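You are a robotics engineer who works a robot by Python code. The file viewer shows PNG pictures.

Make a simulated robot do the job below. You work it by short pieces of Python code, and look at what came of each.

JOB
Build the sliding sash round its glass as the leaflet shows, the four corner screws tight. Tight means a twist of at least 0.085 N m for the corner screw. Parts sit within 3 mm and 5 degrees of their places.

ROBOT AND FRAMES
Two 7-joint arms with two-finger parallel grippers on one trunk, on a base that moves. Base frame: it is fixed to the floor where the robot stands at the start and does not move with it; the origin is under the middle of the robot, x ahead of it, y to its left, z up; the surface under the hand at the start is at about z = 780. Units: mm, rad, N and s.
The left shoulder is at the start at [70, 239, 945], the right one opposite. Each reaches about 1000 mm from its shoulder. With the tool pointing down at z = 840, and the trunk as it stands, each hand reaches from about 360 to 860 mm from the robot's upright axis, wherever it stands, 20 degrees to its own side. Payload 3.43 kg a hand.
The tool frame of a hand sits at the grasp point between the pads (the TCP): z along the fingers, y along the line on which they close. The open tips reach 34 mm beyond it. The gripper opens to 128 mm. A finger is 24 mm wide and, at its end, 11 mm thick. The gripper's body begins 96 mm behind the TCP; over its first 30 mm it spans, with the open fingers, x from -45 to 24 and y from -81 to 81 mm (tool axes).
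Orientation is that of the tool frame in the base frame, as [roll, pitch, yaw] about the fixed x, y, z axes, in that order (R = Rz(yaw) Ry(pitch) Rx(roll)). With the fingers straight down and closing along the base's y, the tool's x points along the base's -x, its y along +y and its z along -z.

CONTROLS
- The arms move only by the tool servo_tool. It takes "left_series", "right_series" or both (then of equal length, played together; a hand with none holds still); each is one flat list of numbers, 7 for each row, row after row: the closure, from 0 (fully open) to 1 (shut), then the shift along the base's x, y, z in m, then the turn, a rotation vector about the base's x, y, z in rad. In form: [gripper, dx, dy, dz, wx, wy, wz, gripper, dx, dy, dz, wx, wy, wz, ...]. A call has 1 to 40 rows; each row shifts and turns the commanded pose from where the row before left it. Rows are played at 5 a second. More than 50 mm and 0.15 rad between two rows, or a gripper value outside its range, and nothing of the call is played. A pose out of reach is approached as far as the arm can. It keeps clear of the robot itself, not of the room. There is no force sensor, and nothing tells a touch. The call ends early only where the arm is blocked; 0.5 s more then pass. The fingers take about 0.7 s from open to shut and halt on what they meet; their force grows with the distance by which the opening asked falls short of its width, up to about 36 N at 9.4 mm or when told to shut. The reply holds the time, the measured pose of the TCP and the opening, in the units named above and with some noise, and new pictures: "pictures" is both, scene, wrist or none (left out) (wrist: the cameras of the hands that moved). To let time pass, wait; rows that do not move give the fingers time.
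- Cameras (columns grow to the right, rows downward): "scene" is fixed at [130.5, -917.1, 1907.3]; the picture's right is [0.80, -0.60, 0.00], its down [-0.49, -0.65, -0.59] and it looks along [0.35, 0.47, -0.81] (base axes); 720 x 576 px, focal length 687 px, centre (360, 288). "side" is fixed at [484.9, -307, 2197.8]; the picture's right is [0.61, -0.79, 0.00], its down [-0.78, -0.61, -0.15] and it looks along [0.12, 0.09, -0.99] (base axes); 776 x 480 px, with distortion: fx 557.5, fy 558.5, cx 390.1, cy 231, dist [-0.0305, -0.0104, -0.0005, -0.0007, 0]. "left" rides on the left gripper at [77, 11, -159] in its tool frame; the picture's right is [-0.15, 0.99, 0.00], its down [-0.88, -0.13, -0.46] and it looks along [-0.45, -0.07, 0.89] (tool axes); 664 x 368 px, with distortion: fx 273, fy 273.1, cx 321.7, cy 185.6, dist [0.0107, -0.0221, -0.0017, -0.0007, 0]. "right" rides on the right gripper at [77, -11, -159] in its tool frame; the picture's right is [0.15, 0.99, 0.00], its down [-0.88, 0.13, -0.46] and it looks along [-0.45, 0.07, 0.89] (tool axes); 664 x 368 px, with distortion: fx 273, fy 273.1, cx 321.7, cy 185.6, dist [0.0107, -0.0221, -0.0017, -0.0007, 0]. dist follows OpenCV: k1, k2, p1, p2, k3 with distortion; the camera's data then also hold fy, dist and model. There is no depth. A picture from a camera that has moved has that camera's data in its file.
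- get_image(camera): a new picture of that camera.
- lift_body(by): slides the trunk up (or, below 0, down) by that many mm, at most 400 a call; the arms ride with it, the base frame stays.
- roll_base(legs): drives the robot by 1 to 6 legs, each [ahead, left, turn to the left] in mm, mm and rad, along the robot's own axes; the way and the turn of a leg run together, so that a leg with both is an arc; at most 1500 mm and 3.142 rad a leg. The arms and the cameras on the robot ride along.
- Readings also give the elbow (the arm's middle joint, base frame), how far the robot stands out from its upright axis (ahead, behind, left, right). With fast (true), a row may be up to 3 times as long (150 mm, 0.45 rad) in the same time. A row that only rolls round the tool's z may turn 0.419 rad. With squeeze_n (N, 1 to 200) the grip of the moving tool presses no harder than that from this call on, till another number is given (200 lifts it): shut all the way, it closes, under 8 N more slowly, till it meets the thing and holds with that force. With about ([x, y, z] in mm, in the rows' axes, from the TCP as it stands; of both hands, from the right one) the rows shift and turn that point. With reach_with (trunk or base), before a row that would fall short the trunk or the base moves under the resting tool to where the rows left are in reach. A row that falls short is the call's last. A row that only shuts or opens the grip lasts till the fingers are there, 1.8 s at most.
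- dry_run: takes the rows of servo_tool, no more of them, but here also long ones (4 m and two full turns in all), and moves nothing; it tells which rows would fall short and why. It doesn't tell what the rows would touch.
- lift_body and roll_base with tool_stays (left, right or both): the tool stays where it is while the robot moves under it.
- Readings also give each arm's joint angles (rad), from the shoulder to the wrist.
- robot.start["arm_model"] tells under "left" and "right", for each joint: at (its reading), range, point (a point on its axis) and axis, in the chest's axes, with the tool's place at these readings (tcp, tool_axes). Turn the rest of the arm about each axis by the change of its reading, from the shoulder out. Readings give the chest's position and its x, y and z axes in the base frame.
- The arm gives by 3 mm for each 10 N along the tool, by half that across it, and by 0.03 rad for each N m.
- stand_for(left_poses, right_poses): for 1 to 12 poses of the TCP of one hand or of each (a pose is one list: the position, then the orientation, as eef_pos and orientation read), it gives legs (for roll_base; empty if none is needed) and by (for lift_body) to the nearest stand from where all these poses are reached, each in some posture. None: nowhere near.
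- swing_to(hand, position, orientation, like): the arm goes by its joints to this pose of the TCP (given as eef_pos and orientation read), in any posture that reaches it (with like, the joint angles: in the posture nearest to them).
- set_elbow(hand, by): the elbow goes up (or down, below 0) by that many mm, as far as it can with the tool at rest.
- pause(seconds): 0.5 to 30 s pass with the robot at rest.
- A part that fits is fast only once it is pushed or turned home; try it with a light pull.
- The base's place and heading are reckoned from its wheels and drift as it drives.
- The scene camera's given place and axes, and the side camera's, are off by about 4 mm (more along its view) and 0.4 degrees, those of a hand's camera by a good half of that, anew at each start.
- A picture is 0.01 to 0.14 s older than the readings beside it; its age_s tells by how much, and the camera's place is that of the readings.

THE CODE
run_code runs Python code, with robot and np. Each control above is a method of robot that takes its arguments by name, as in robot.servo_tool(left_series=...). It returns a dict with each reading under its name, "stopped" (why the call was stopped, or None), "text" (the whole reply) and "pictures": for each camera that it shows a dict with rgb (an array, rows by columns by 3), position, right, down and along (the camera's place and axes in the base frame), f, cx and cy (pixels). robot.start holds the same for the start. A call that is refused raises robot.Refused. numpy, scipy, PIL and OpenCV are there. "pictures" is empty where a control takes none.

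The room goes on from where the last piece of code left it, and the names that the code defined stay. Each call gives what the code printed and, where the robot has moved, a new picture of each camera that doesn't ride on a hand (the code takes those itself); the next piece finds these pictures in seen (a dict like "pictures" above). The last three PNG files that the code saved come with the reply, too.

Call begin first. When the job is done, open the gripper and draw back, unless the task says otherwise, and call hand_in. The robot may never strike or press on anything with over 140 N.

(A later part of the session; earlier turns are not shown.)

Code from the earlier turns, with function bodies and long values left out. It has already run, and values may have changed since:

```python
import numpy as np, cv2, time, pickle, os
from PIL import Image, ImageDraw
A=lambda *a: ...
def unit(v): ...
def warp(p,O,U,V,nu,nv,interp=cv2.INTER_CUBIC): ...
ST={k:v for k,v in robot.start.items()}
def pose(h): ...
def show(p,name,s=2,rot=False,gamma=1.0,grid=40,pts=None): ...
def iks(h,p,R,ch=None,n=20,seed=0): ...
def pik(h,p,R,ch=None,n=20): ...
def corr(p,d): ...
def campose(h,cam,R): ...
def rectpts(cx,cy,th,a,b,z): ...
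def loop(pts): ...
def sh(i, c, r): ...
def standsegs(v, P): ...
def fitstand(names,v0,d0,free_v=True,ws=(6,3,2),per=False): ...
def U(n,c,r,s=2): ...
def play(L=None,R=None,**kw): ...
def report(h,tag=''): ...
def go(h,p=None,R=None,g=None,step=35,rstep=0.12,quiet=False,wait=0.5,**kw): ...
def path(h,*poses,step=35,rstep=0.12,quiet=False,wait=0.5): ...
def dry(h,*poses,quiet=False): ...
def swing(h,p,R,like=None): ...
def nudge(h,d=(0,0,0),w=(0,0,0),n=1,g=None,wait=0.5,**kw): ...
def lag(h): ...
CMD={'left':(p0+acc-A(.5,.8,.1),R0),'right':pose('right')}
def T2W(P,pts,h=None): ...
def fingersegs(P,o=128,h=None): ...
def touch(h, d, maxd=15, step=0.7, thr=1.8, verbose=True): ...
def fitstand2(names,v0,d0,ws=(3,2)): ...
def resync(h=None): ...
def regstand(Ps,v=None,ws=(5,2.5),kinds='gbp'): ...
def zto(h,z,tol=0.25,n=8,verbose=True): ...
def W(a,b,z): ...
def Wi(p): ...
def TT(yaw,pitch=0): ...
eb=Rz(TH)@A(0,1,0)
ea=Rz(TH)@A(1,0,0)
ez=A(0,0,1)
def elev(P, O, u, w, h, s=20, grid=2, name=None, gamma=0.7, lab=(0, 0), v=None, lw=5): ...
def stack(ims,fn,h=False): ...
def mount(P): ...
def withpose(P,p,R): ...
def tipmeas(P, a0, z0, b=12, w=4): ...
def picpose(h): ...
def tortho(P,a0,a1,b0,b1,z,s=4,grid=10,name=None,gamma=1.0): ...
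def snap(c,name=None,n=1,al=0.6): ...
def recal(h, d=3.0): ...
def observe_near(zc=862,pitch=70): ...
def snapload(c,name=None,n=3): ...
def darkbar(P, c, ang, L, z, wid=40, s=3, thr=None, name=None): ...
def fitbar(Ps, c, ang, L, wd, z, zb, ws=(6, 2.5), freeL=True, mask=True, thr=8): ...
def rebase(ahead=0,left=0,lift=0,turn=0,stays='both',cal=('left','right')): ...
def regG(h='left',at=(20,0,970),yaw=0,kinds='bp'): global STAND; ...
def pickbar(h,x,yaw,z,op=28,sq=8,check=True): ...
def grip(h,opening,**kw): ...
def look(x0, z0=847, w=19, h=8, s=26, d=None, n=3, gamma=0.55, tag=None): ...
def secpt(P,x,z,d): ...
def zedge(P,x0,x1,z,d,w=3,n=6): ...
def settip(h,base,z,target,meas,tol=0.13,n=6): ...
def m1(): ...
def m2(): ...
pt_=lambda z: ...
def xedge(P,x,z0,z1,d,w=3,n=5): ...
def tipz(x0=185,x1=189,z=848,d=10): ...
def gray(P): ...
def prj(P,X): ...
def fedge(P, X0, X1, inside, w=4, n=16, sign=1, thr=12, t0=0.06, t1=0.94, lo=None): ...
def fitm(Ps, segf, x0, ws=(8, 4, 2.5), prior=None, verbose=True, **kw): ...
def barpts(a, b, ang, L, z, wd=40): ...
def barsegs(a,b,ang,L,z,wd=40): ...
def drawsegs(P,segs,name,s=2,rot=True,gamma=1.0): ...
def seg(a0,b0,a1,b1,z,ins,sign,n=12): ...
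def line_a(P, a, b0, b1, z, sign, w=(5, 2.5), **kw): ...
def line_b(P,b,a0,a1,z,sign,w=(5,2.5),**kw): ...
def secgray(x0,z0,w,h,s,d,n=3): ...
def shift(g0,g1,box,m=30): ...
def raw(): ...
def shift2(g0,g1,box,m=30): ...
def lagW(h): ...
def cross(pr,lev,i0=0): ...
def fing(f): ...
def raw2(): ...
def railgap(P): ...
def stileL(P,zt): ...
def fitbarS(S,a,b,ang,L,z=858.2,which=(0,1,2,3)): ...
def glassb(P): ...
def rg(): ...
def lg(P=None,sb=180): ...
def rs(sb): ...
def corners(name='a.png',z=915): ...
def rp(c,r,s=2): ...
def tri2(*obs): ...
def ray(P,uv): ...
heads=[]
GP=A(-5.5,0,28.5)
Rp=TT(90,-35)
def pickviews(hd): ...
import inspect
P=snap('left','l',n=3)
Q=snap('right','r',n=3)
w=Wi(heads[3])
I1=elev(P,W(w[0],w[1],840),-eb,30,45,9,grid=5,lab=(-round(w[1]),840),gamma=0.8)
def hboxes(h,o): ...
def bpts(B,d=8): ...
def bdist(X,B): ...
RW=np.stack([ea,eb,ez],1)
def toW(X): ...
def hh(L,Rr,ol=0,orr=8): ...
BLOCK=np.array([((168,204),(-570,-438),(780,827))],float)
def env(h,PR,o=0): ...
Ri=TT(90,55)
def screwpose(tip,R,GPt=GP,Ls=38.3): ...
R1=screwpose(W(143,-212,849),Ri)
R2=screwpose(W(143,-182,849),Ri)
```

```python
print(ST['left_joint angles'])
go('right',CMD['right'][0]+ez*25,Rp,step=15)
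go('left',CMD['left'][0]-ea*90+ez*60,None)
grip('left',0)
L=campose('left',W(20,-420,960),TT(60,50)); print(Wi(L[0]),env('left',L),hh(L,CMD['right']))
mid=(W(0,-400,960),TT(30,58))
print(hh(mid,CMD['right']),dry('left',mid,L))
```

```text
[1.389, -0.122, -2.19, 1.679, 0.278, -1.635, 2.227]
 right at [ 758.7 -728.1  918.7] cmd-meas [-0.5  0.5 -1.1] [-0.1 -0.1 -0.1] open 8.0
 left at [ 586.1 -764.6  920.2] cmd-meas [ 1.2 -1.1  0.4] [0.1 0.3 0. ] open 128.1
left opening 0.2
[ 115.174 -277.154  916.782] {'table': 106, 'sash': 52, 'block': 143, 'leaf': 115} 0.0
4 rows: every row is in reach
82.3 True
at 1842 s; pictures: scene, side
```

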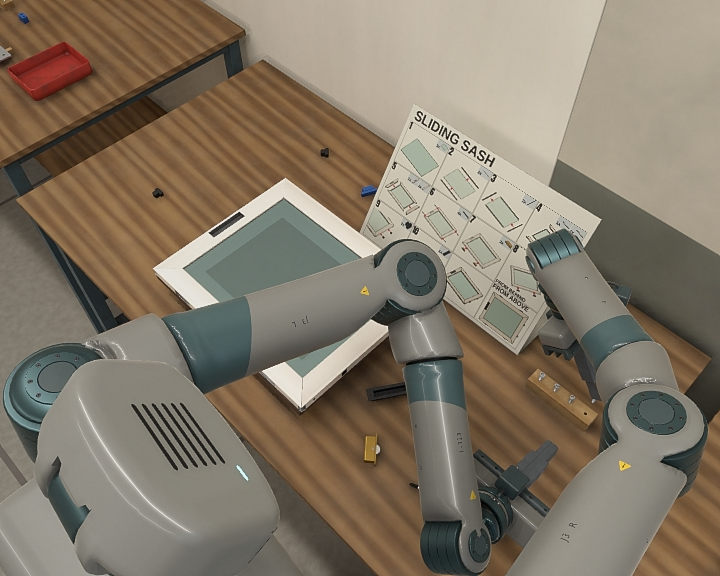

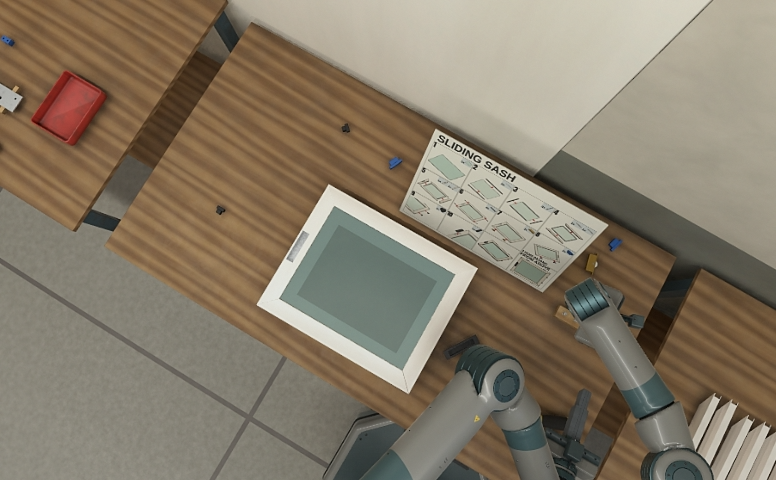

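```python
LO=campose('left',W(-90,-300,900),TT(25,72))
mid=(W(20,-380,950),TT(15,68))
print(hh(mid,CMD['right']),hh(LO,CMD['right']),env('left',mid))
if dry('left',mid,LO):
    path('left',mid,LO)
    P=snap('left','l',n=3); show(P,'b.png',rot=True)
    I=elev(P,W(130,-208,849),ea,45,16,14,grid=2,lab=(130,849),gamma=0.8); I.save('a.png')
print(ST['left_joint angles'])
```

```text
76.5 92.3 {'table': 125, 'sash': 156, 'block': 164, 'leaf': 208}
4 rows: every row is in reach
 left at [ 604.  -439.6  924.2] cmd-meas [ 1.5 -0.8 -0.1] [-0.2 -0.1 -0.3] open 0.2
[1.559, 0.328, -2.379, 2.18, 0.325, -2.021, 2.566]
at 1846 s; pictures: scene, side, b.png, a.png
```

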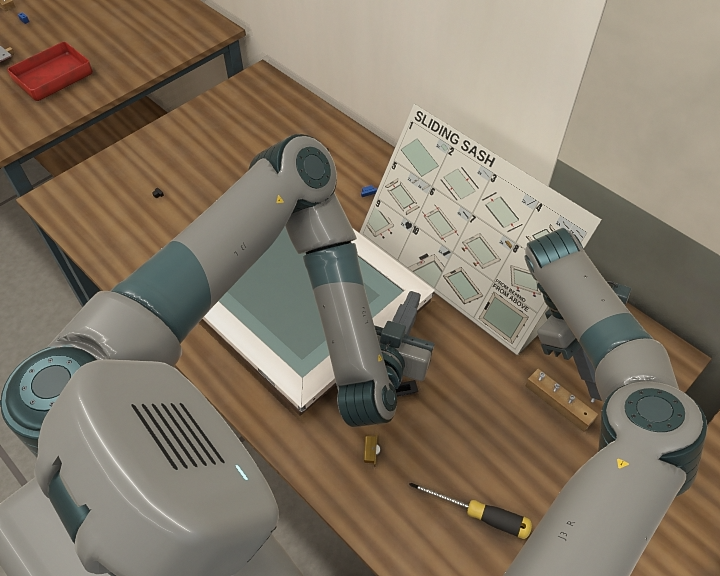

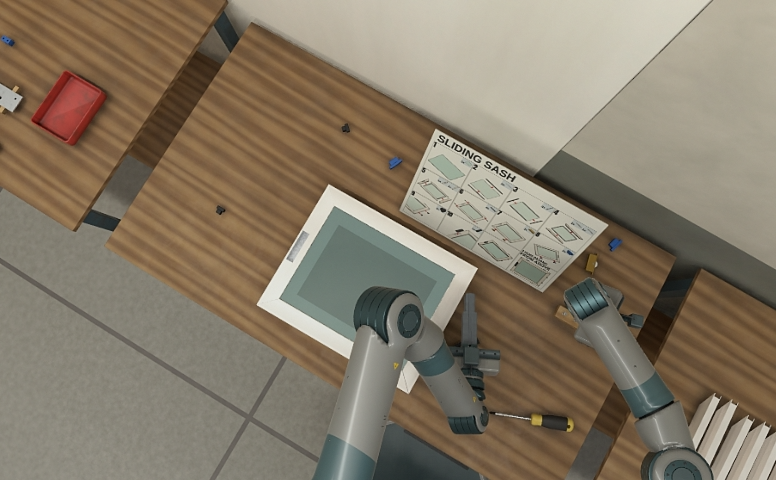

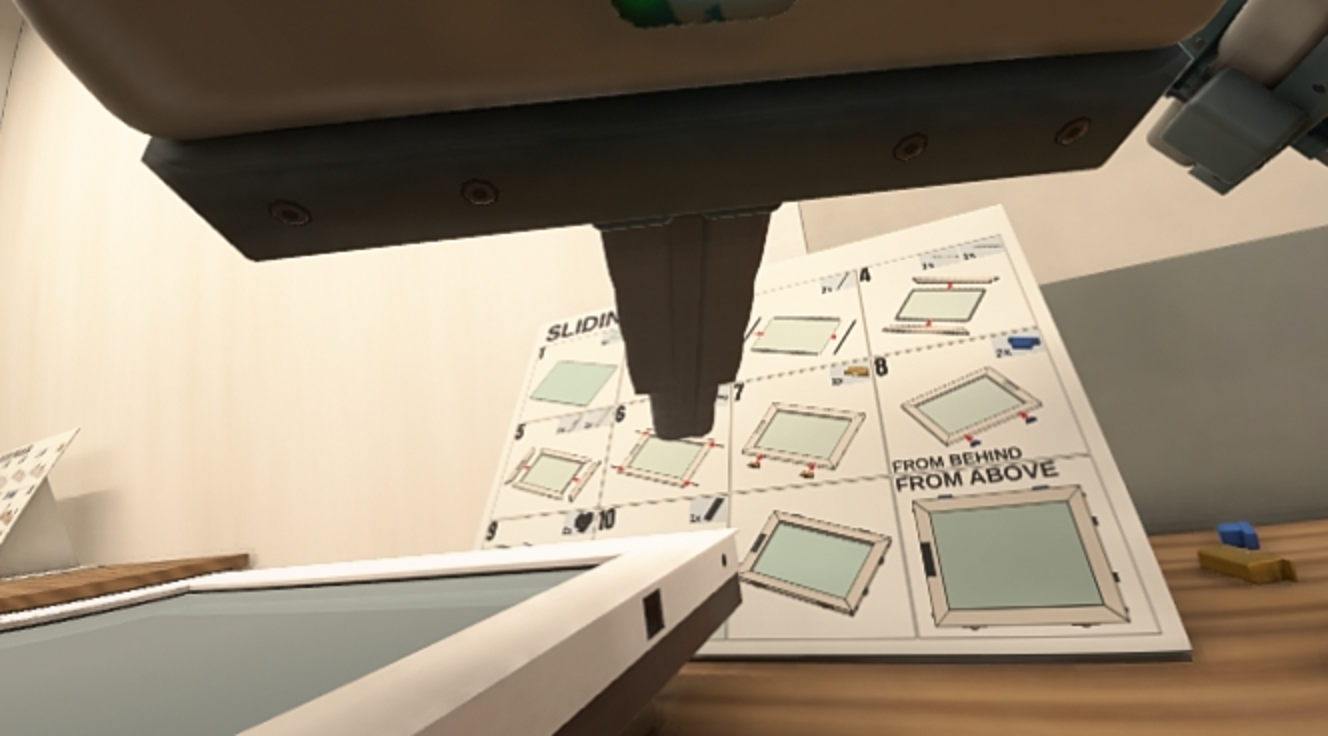

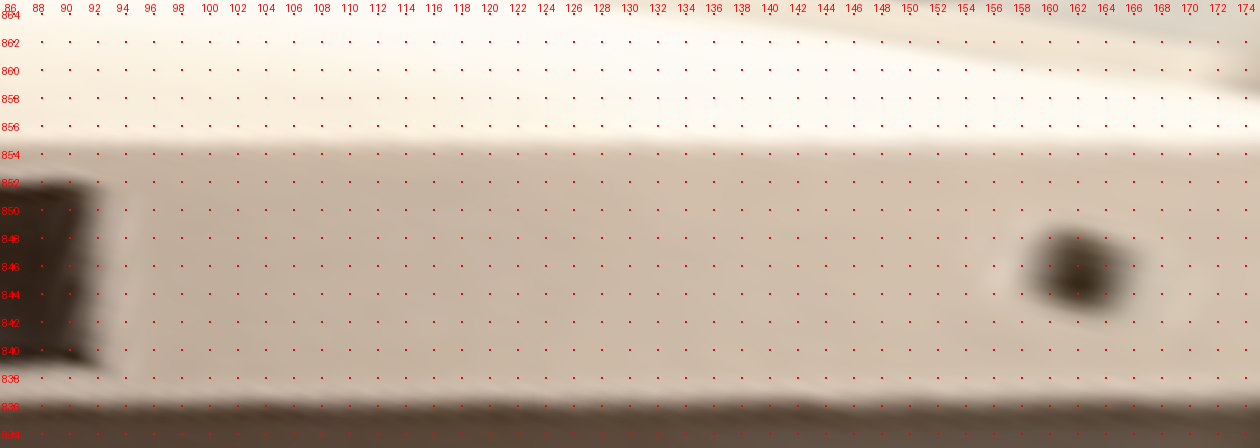

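```python
PL0=P
st=screwpose(W(147,-243,849),Ri)
wp=[(W(170,-500,950),TT(90,-15)),(W(150,-440,950),TT(90,20)),(W(147,-380,930),Ri),(st[0]+ez*20,Ri),st]
for q in wp: print(hh(CMD['left'],q),env('right',q,8))
if dry('right',*wp):
    path('right',*wp[:-1]); go('right',*st,step=10)
    P=snap('left','l',n=3); show(P,'b.png',rot=True); Q=snap('right','r',n=3); show(Q,'c.png',rot=True)
print(ST['right_joint angles'])
```

```text
104.0 {'table': 134, 'sash': 280, 'block': 87, 'leaf': 999}
101.0 {'table': 134, 'sash': 215, 'block': 87, 'leaf': 999}
91.2 {'table': 120, 'sash': 147, 'block': 97, 'leaf': 95}
37.9 {'table': 71, 'sash': 62, 'block': 48, 'leaf': 54}
42.2 {'table': 51, 'sash': 61, 'block': 28, 'leaf': 43}
7 rows: every row is in reach
 right at [ 690.1 -499.   881.1] cmd-meas [-1.9 -2.6 -0.3] [ 0.1 -0.2 -0.1] open 8.0
 right at [ 688.  -502.1  860.6] cmd-meas [0.2 0.5 0.2] [ 0.1 -0.2  0. ] open 8.0
[1.016, 0.213, -1.227, 1.194, 1.74, -0.874, -0.981]
at 1852 s; pictures: scene, side, b.png, c.png
```

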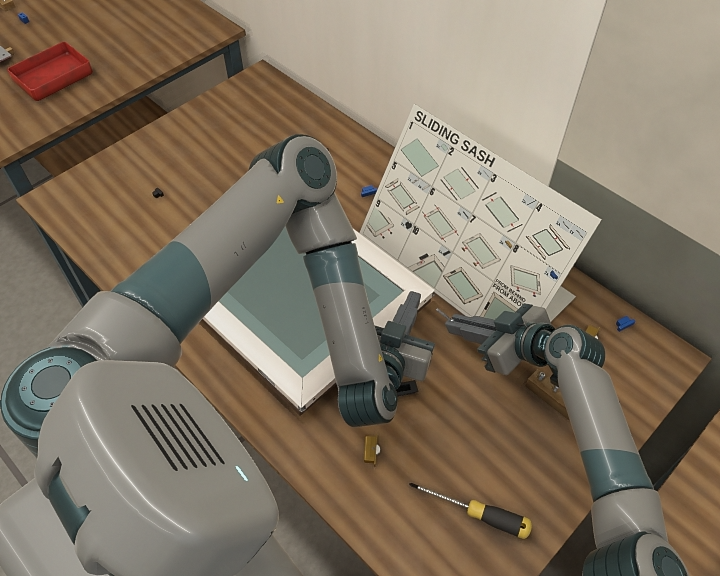

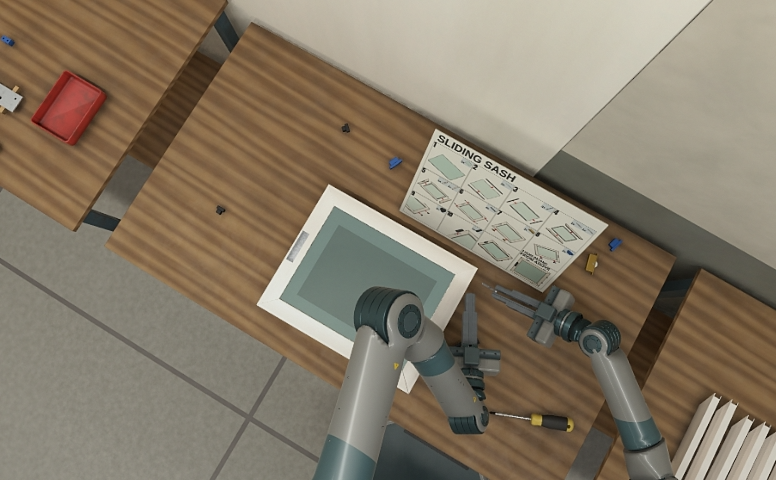

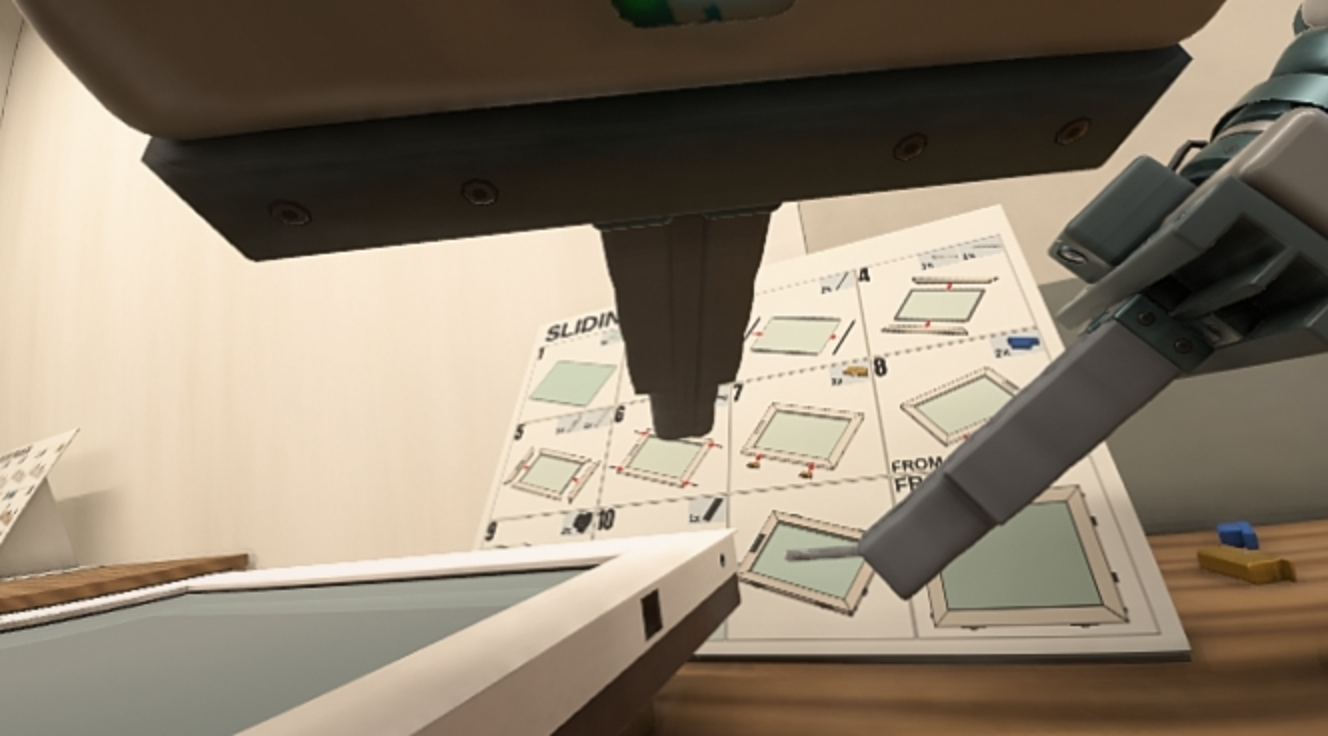

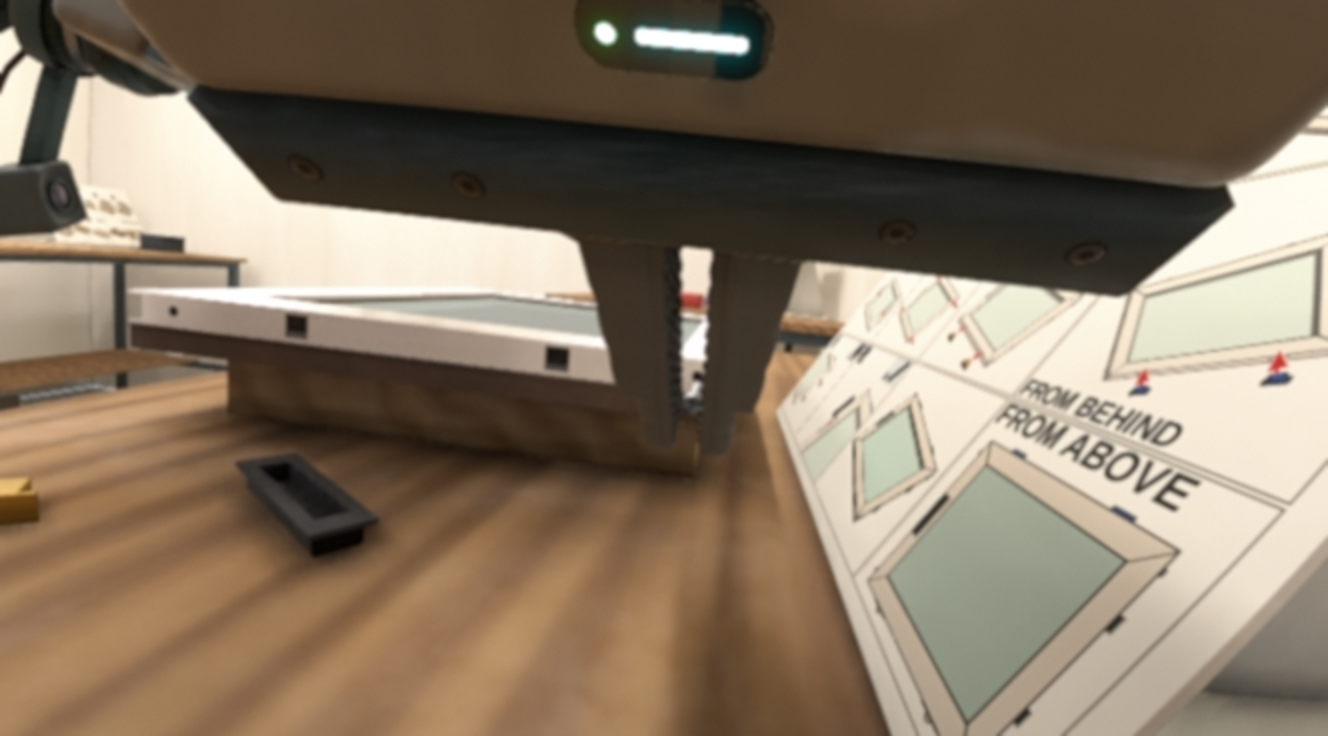

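```python
def hcat(ims,file):
    ims=[Image.fromarray(np.array(i)) for i in ims]
    C=Image.new('RGB',(sum(i.width for i in ims),max(i.height for i in ims))); x=0
    for i in ims: C.paste(i,(x,0)); x+=i.width
    if file: C.save(file)
    return C
def insviews(a0,bf,P=None,Q=None,bc=None,file='a.png',sg=-1):
    if P is None: P=snap('left','l',n=4)
    if Q is None: Q=snap('right','r',n=4)
    bc=bf+sg*27 if bc is None else bc
    I1=elev(P,W(a0,bc,849),-eb,36,16,12,grid=2,lab=(-bc,849),gamma=1.0)
    I2=elev(Q,W(a0,bf,845),ea,12,16,18,grid=2,lab=(a0,845),gamma=0.8)
    hcat([I1,I2],file); return P,Q
insviews(147,-212,P,Q);
```

```text
at 1852 s; pictures: a.png
```

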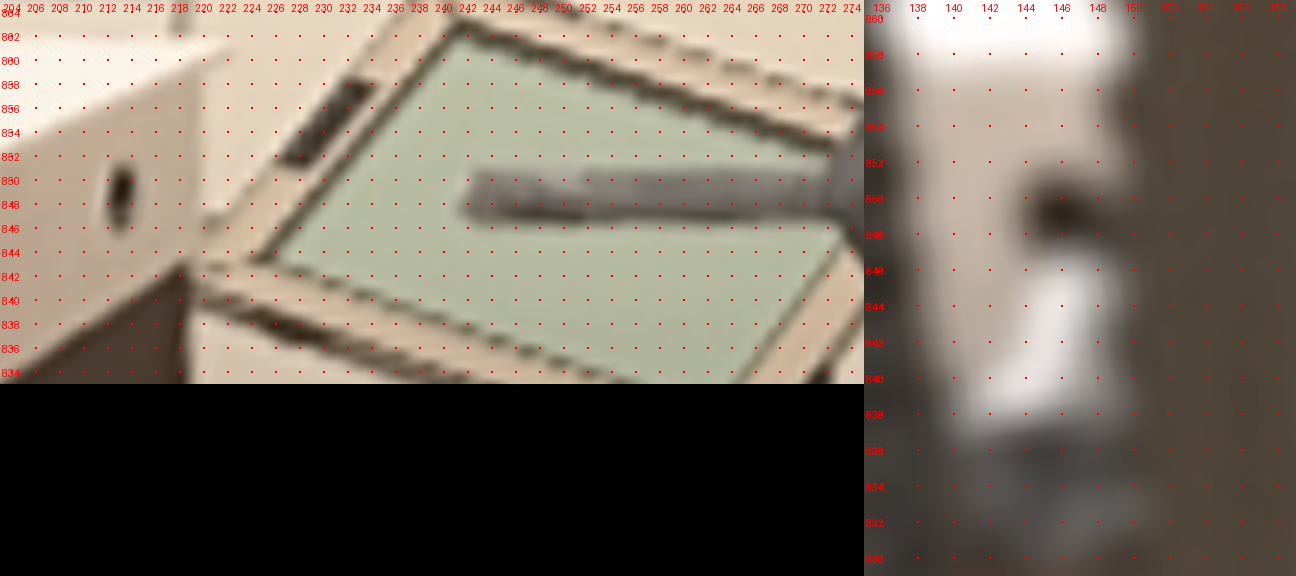

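```python
go('right',CMD['right'][0]+eb*23-ea*1.0,None,step=8)
print(Wi(pose('right')[0]))
P,Q=insviews(146.5,-212.5,bc=-228)
```

```text
right at [ 683.3 -477.7  861.4] cmd-meas [ 0.8 -1.3 -0.6] [ 0.2 -0.2 -0.2] open 8.0
[ 145.335 -283.428  861.4  ]
at 1853 s; pictures: scene, side, a.png
```

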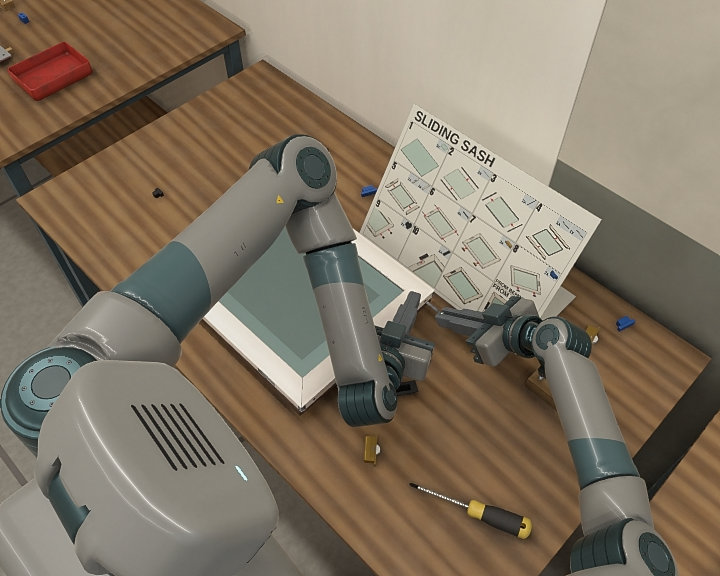

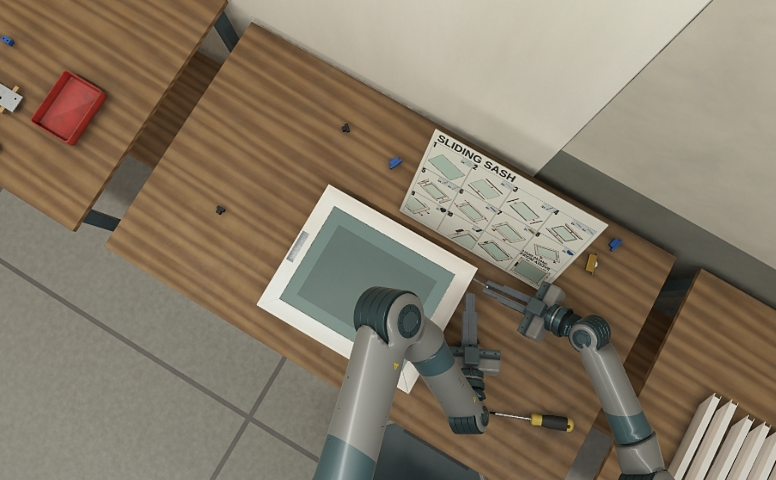

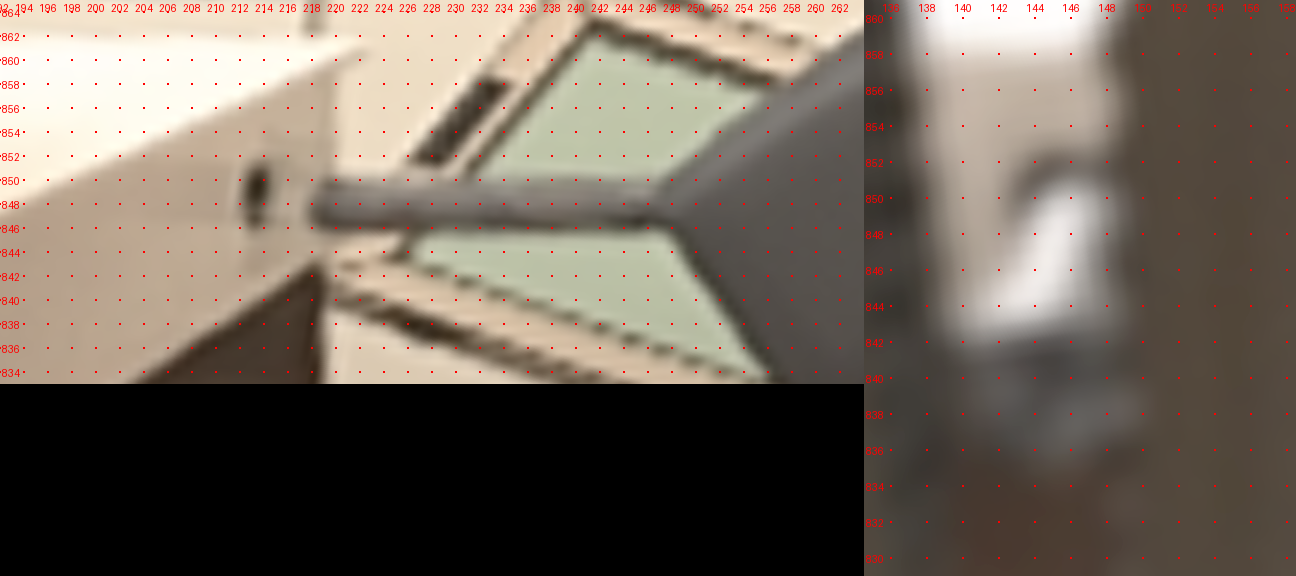

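```python
nudge('right',eb*3+ez*0.8-ea*0.3)
print(Wi(pose('right')[0]),lagW('right'))
P,Q=insviews(146.5,-212.5,bc=-228)
```

```text
[ 145.927 -281.289  861.7  ] [-0.2 -0.5 -0.1]
at 1854 s; pictures: scene, side, a.png
```

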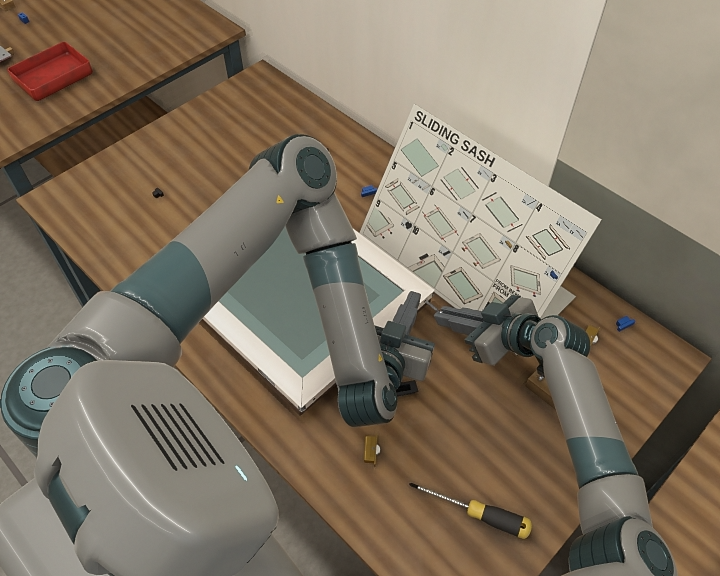

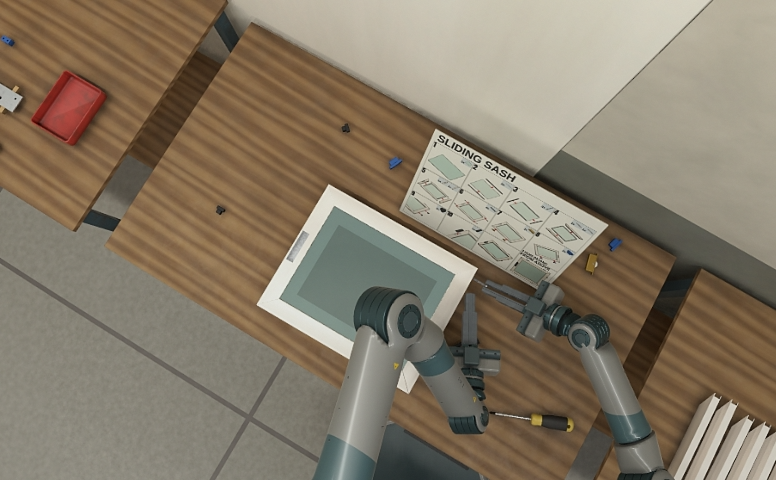

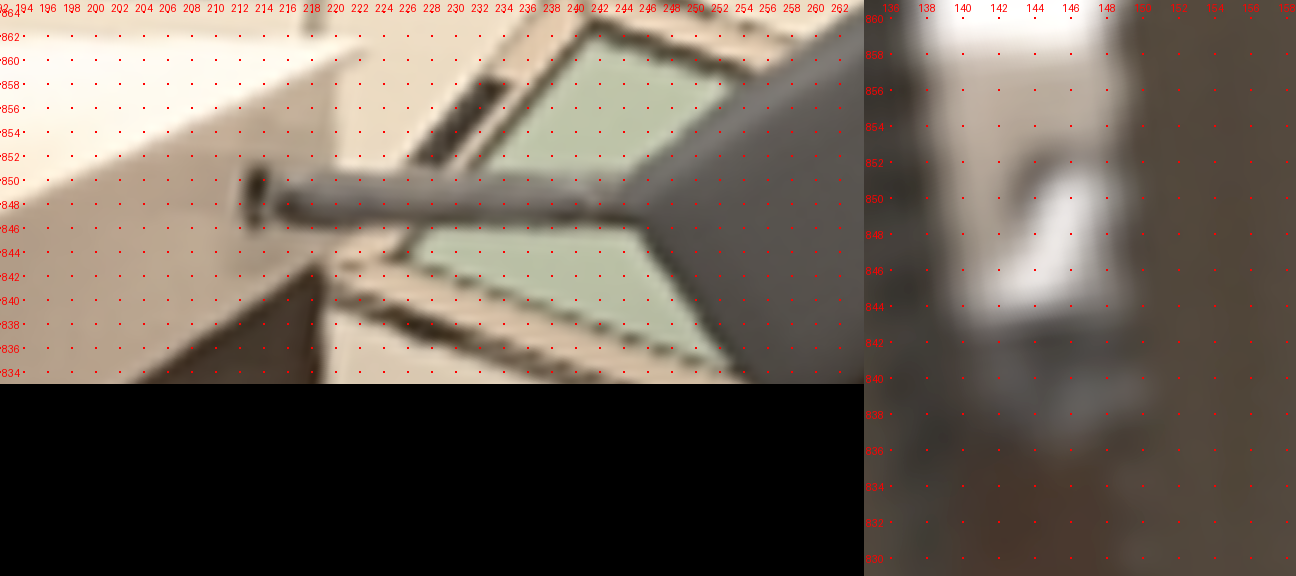

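```python
nudge('right',eb*1.2+ez*0.2-ea*0.7)
print(Wi(pose('right')[0]),lagW('right'))
P,Q=insviews(146.5,-212.5,bc=-228,file='b.png')
for i in range(3):
    nudge('right',eb*1.2); print(Wi(pose('right')[0]),lagW('right'))
P,Q=insviews(146.5,-212.5,bc=-228)
```

```text
[ 144.8   -279.925  862.5  ] [ 0.2 -0.7 -0.7]
[ 143.91  -278.291  860.6  ] [ 1.1 -1.1  1.2]
[ 145.089 -277.038  863.3  ] [-0.1 -1.2 -1.5]
[ 144.61  -275.359  862.2  ] [ 0.4 -1.6 -0.4]
at 1859 s; pictures: scene, side, b.png, a.png
```

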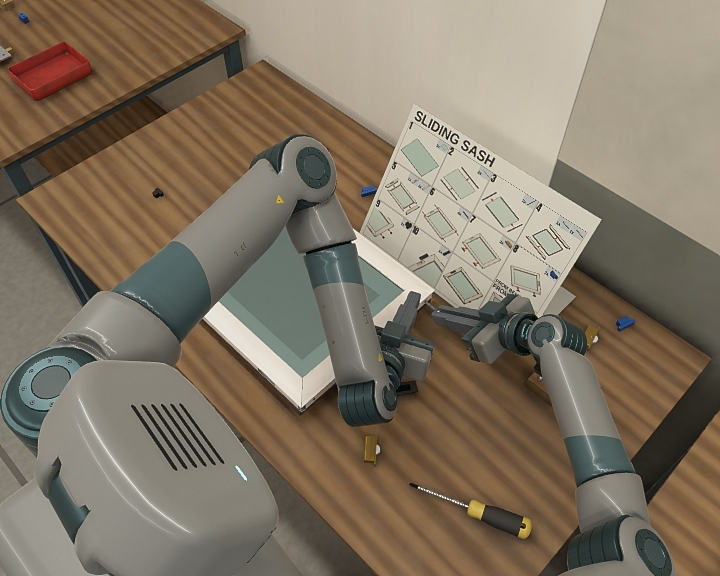

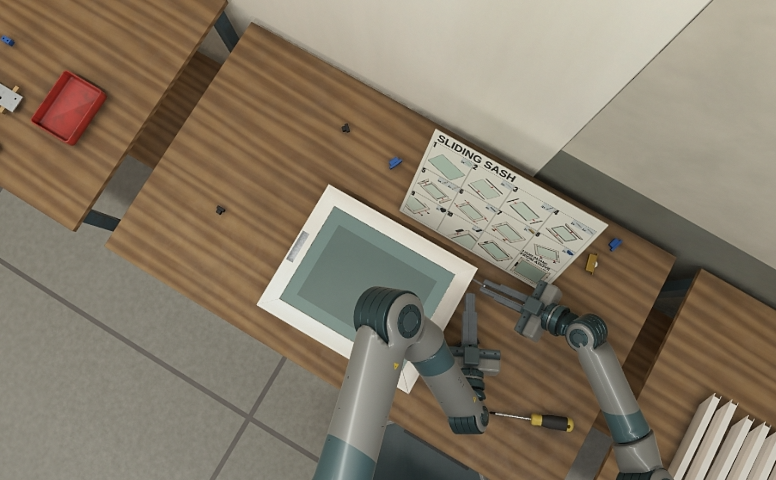

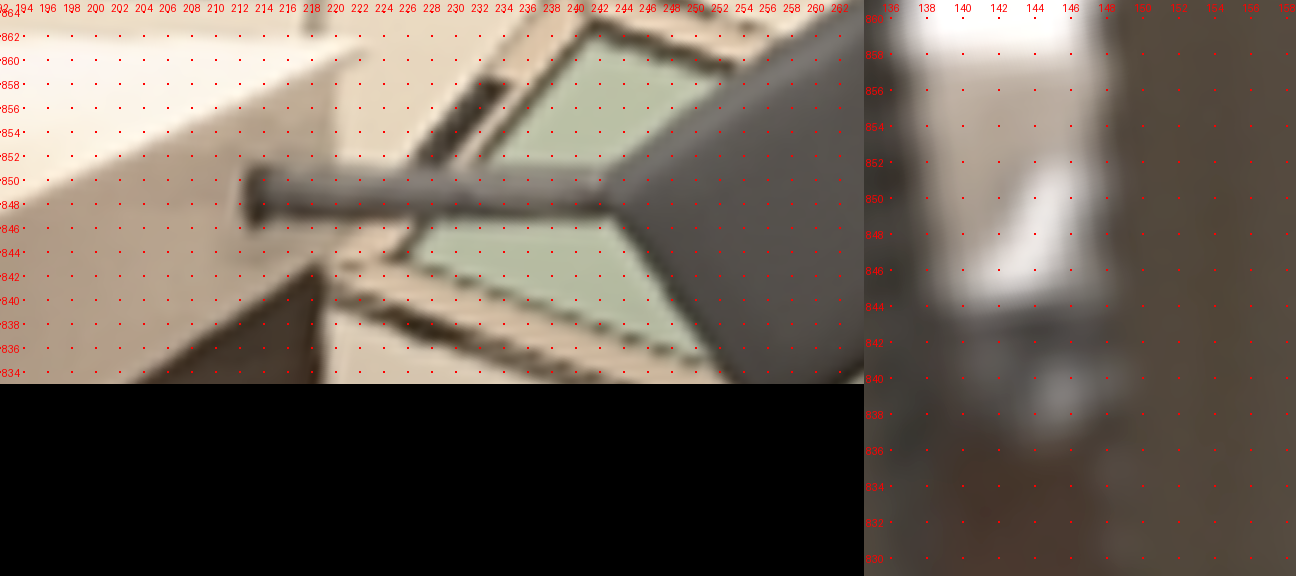

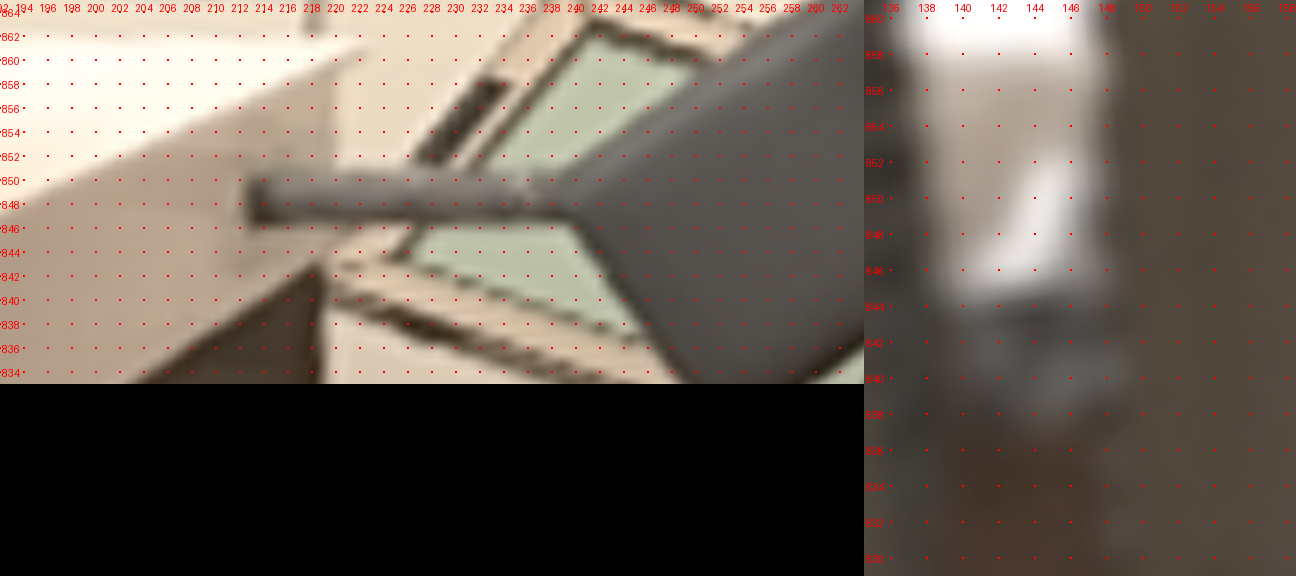

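```python
import cv2
def pl(P,O,u,x0,x1,z0,z1,s=6):
    # grey image of upright plane through O (x along u from O, z absolute)
    O=np.array(O,float).copy(); O[2]=z1
    im=warp(P,O+u*x0,u/s,-ez/s,int((x1-x0)*s),int((z1-z0)*s))
    return im.astype(np.float32).mean(2)
def trk(g0,g1,box,s=6,m=30):
    x0,x1,y0,y1=[int(v) for v in box]
    T=g0[y0:y1,x0:x1]
    X0=max(0,x0-m); Y0=max(0,y0-m)
    S=g1[Y0:y1+m,X0:x1+m]
    r=cv2.matchTemplate(S,T,cv2.TM_CCOEFF_NORMED); j,i=np.unravel_index(r.argmax(),r.shape)
    def sub(v,k): 
        if k<=0 or k>=len(v)-1: return 0
        return 0.5*(v[k-1]-v[k+1])/(v[k-1]-2*v[k]+v[k+1])
    return np.round([(X0+i+sub(r[j],i)-x0)/s,-(Y0+j+sub(r[:,i],j)-y0)/s,r.max()],2)
O=W(146.5,0,0)
def fr(P): return pl(P,O,-eb,170,260,825,870)
def bx(x0,x1,z0,z1,X0=170,Z1=870,s=6): return ((x0-X0)*s,(x1-X0)*s,(Z1-z1)*s,(Z1-z0)*s)
g0=fr(P); 
for i in range(6):
    nudge('right',eb*2); P=snap('left','l',n=2); g=fr(P)
    print(Wi(CMD['right'][0]).round(1),lagW('right'),'pocket',trk(g0,g,bx(176,196,828,850)),'corner',trk(g0,g,bx(205,222,853,864)))
P,Q=insviews(146.5,-212.5,bc=-228)
```

```text
[ 145.  -275.   861.8] [ 0.5 -0.6 -0.8] pocket [0.01 0.02 1.  ] corner [0.01 0.   1.  ]
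[ 145.  -273.   861.8] [ 1.8  0.6 -0.2] pocket [-0.01 -0.    1.  ] corner [ 0.01 -0.01  1.  ]
[ 145.  -271.   861.8] [ 0.1  0.2 -0.6] pocket [0.   0.01 1.  ] corner [ 0.02 -0.    1.  ]
[ 145.  -269.   861.8] [ 0.8 -1.3 -2.4] pocket [0.01 0.01 1.  ] corner [ 0.05 -0.    0.99]
[ 145.  -267.   861.8] [ 1.1 -0.2 -1.8] pocket [-0.    0.01  1.  ] corner [ 0.01 -0.01  1.  ]
[ 145.  -265.   861.8] [-0.2 -0.9  0. ] pocket [-0.02  0.    1.  ] corner [-0.04  0.05  1.  ]
at 1866 s; pictures: scene, side, a.png
```

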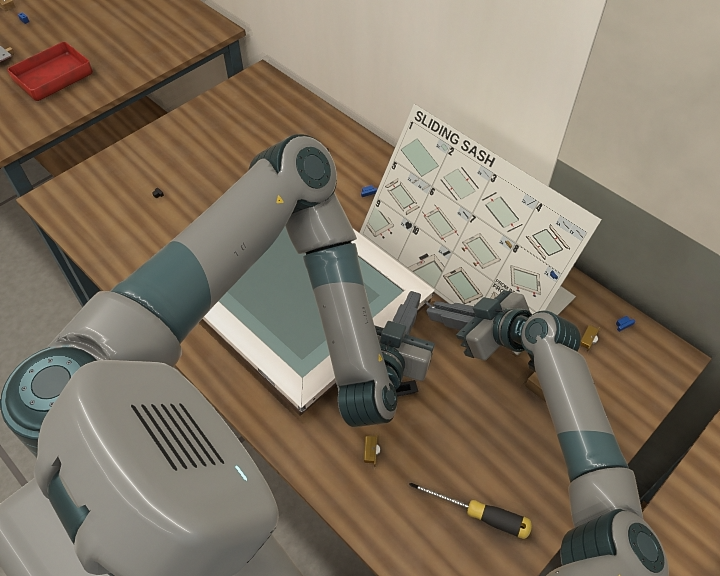

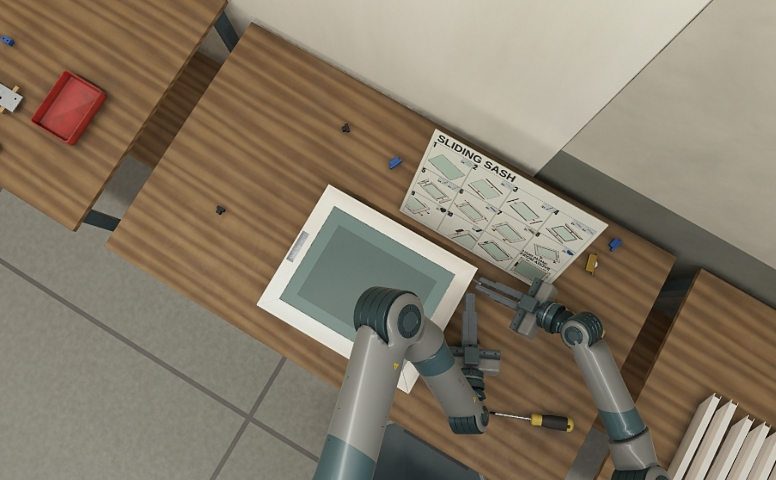

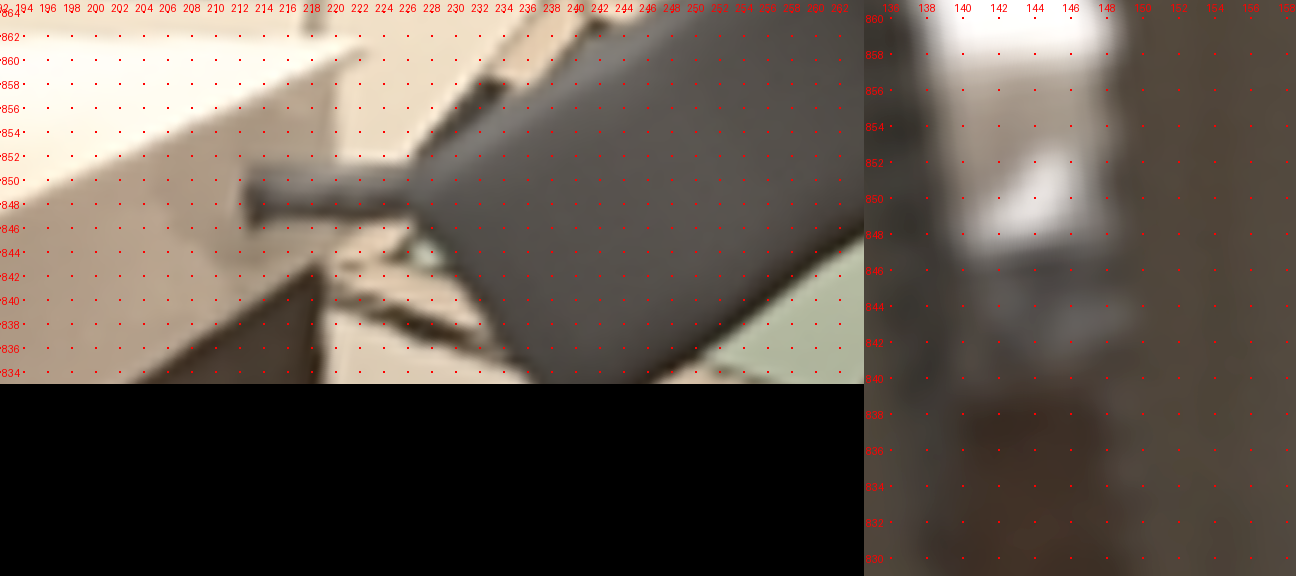

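```python
for i in range(9):
    nudge('right',eb*1.4); P=snap('left','l',n=2); g=fr(P)
    t=trk(g0,g,bx(176,196,828,850))
    print(Wi(CMD['right'][0]).round(1),lagW('right'),'pocket',t,'top',trk(g0,g,bx(196,212,851,864)),ST['right_opening'])
    if np.hypot(t[0],t[1])>0.15: break
P,Q=insviews(146.5,-212.5,bc=-228)
```

```text
[ 145.  -263.6  861.8] [ 0.4 -0.2 -0.7] pocket [ 0.03 -0.01  1.  ] top [-0.1   0.    0.99] 8.0
[ 145.  -262.2  861.8] [0.5 0.5 0.5] pocket [ 0.02 -0.01  1.  ] top [-0.11  0.01  0.99] 8.0
[ 145.  -260.8  861.8] [ 1.2 -0.3 -0.2] pocket [-0.04  0.03  1.  ] top [-0.15  0.02  0.99] 8.0
[ 145.  -259.4  861.8] [ 0.7 -0.  -0.5] pocket [-0.03 -0.03  1.  ] top [-0.14  0.01  1.  ] 8.0
[ 145.  -258.   861.8] [ 0.5  1.2 -0.1] pocket [-0.01 -0.01  1.  ] top [0.22 0.13 0.99] 8.0
[ 145.  -256.6  861.8] [ 1.  -0.4 -0.9] pocket [-0.03 -0.03  1.  ] top [-0.11  0.    0.99] 8.0
[ 145.  -255.2  861.8] [ 1.   0.2 -1.8] pocket [-0.04  0.13  1.  ] top [-0.05  0.17  0.99] 8.0
[ 145.  -253.8  861.8] [ 0.9 -0.3 -1.3] pocket [-0.01 -0.02  1.  ] top [-0.05  0.04  0.98] 8.0
[ 145.  -252.4  861.8] [-0.8  0.1 -1.3] pocket [-0.07 -0.    1.  ] top [0.14 0.15 0.99] 8.0
at 1875 s; pictures: scene, side, a.png
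```

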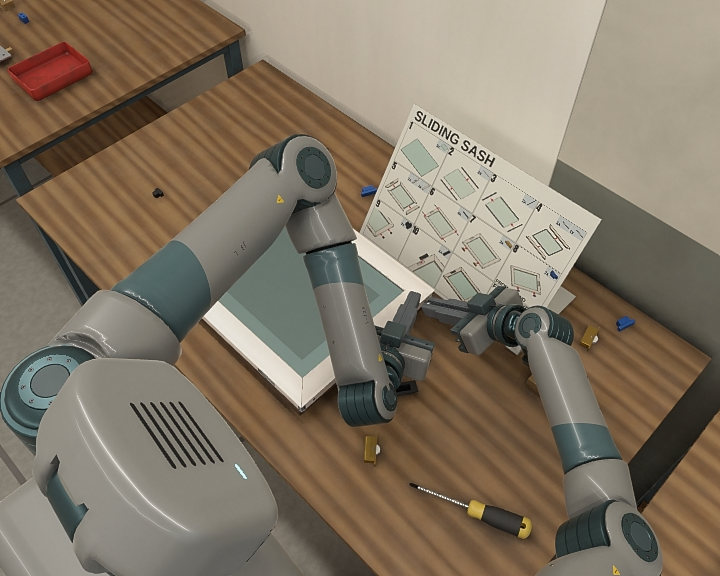

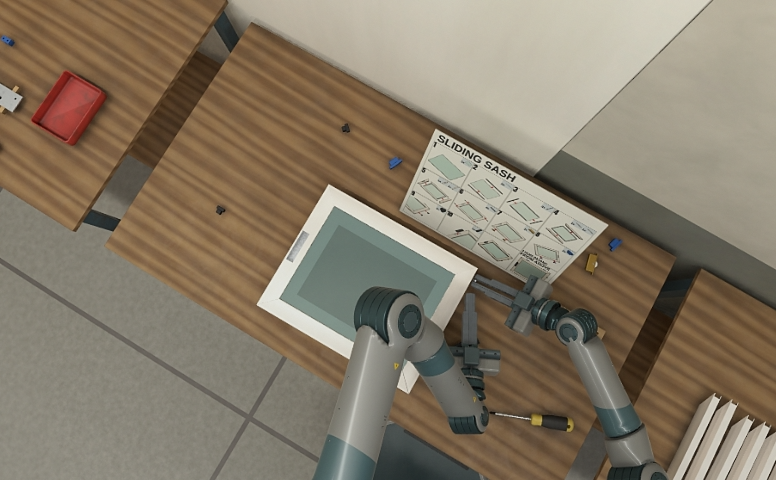

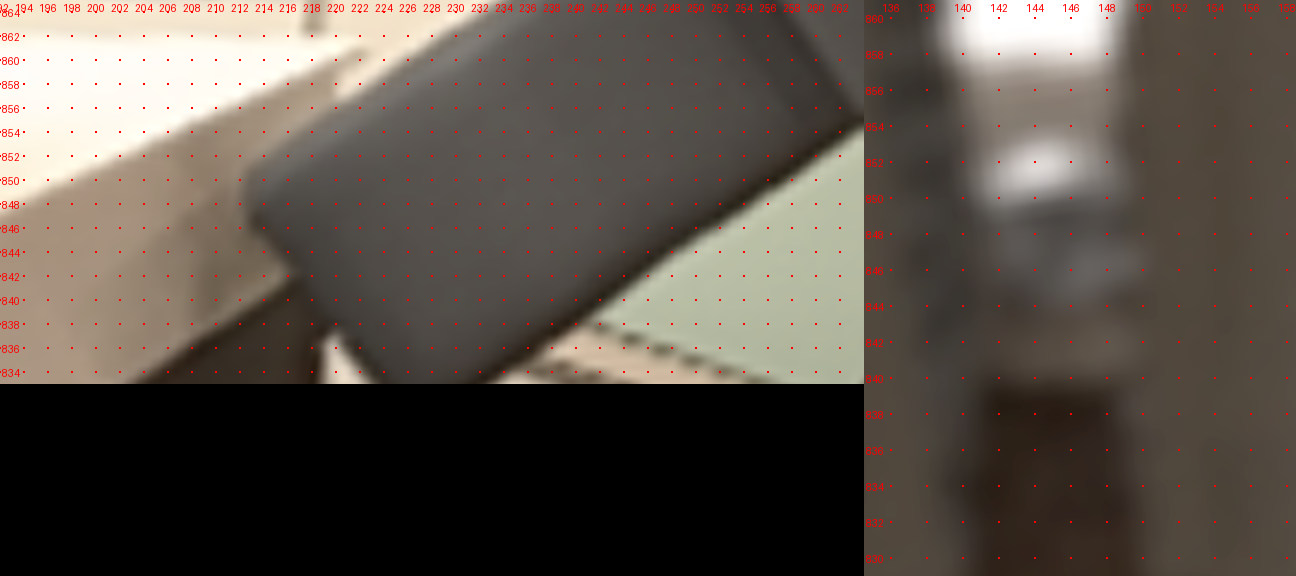

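```python
grip('right',18)
go('right',CMD['right'][0]-eb*25,None,step=8)
P,Q=insviews(146.5,-212.5,bc=-228)
g=fr(P); print(trk(g0,g,bx(176,196,828,850)))
show(P,'b.png',rot=True)
```

```text
right opening 18.0
 right at [ 681.1 -470.4  861.9] cmd-meas [ 1.1 -1.4 -0.1] [-0.1 -0.  -0.1] open 18.0
[-0.05  0.01  1.  ]
at 1878 s; pictures: scene, side, a.png, b.png
```

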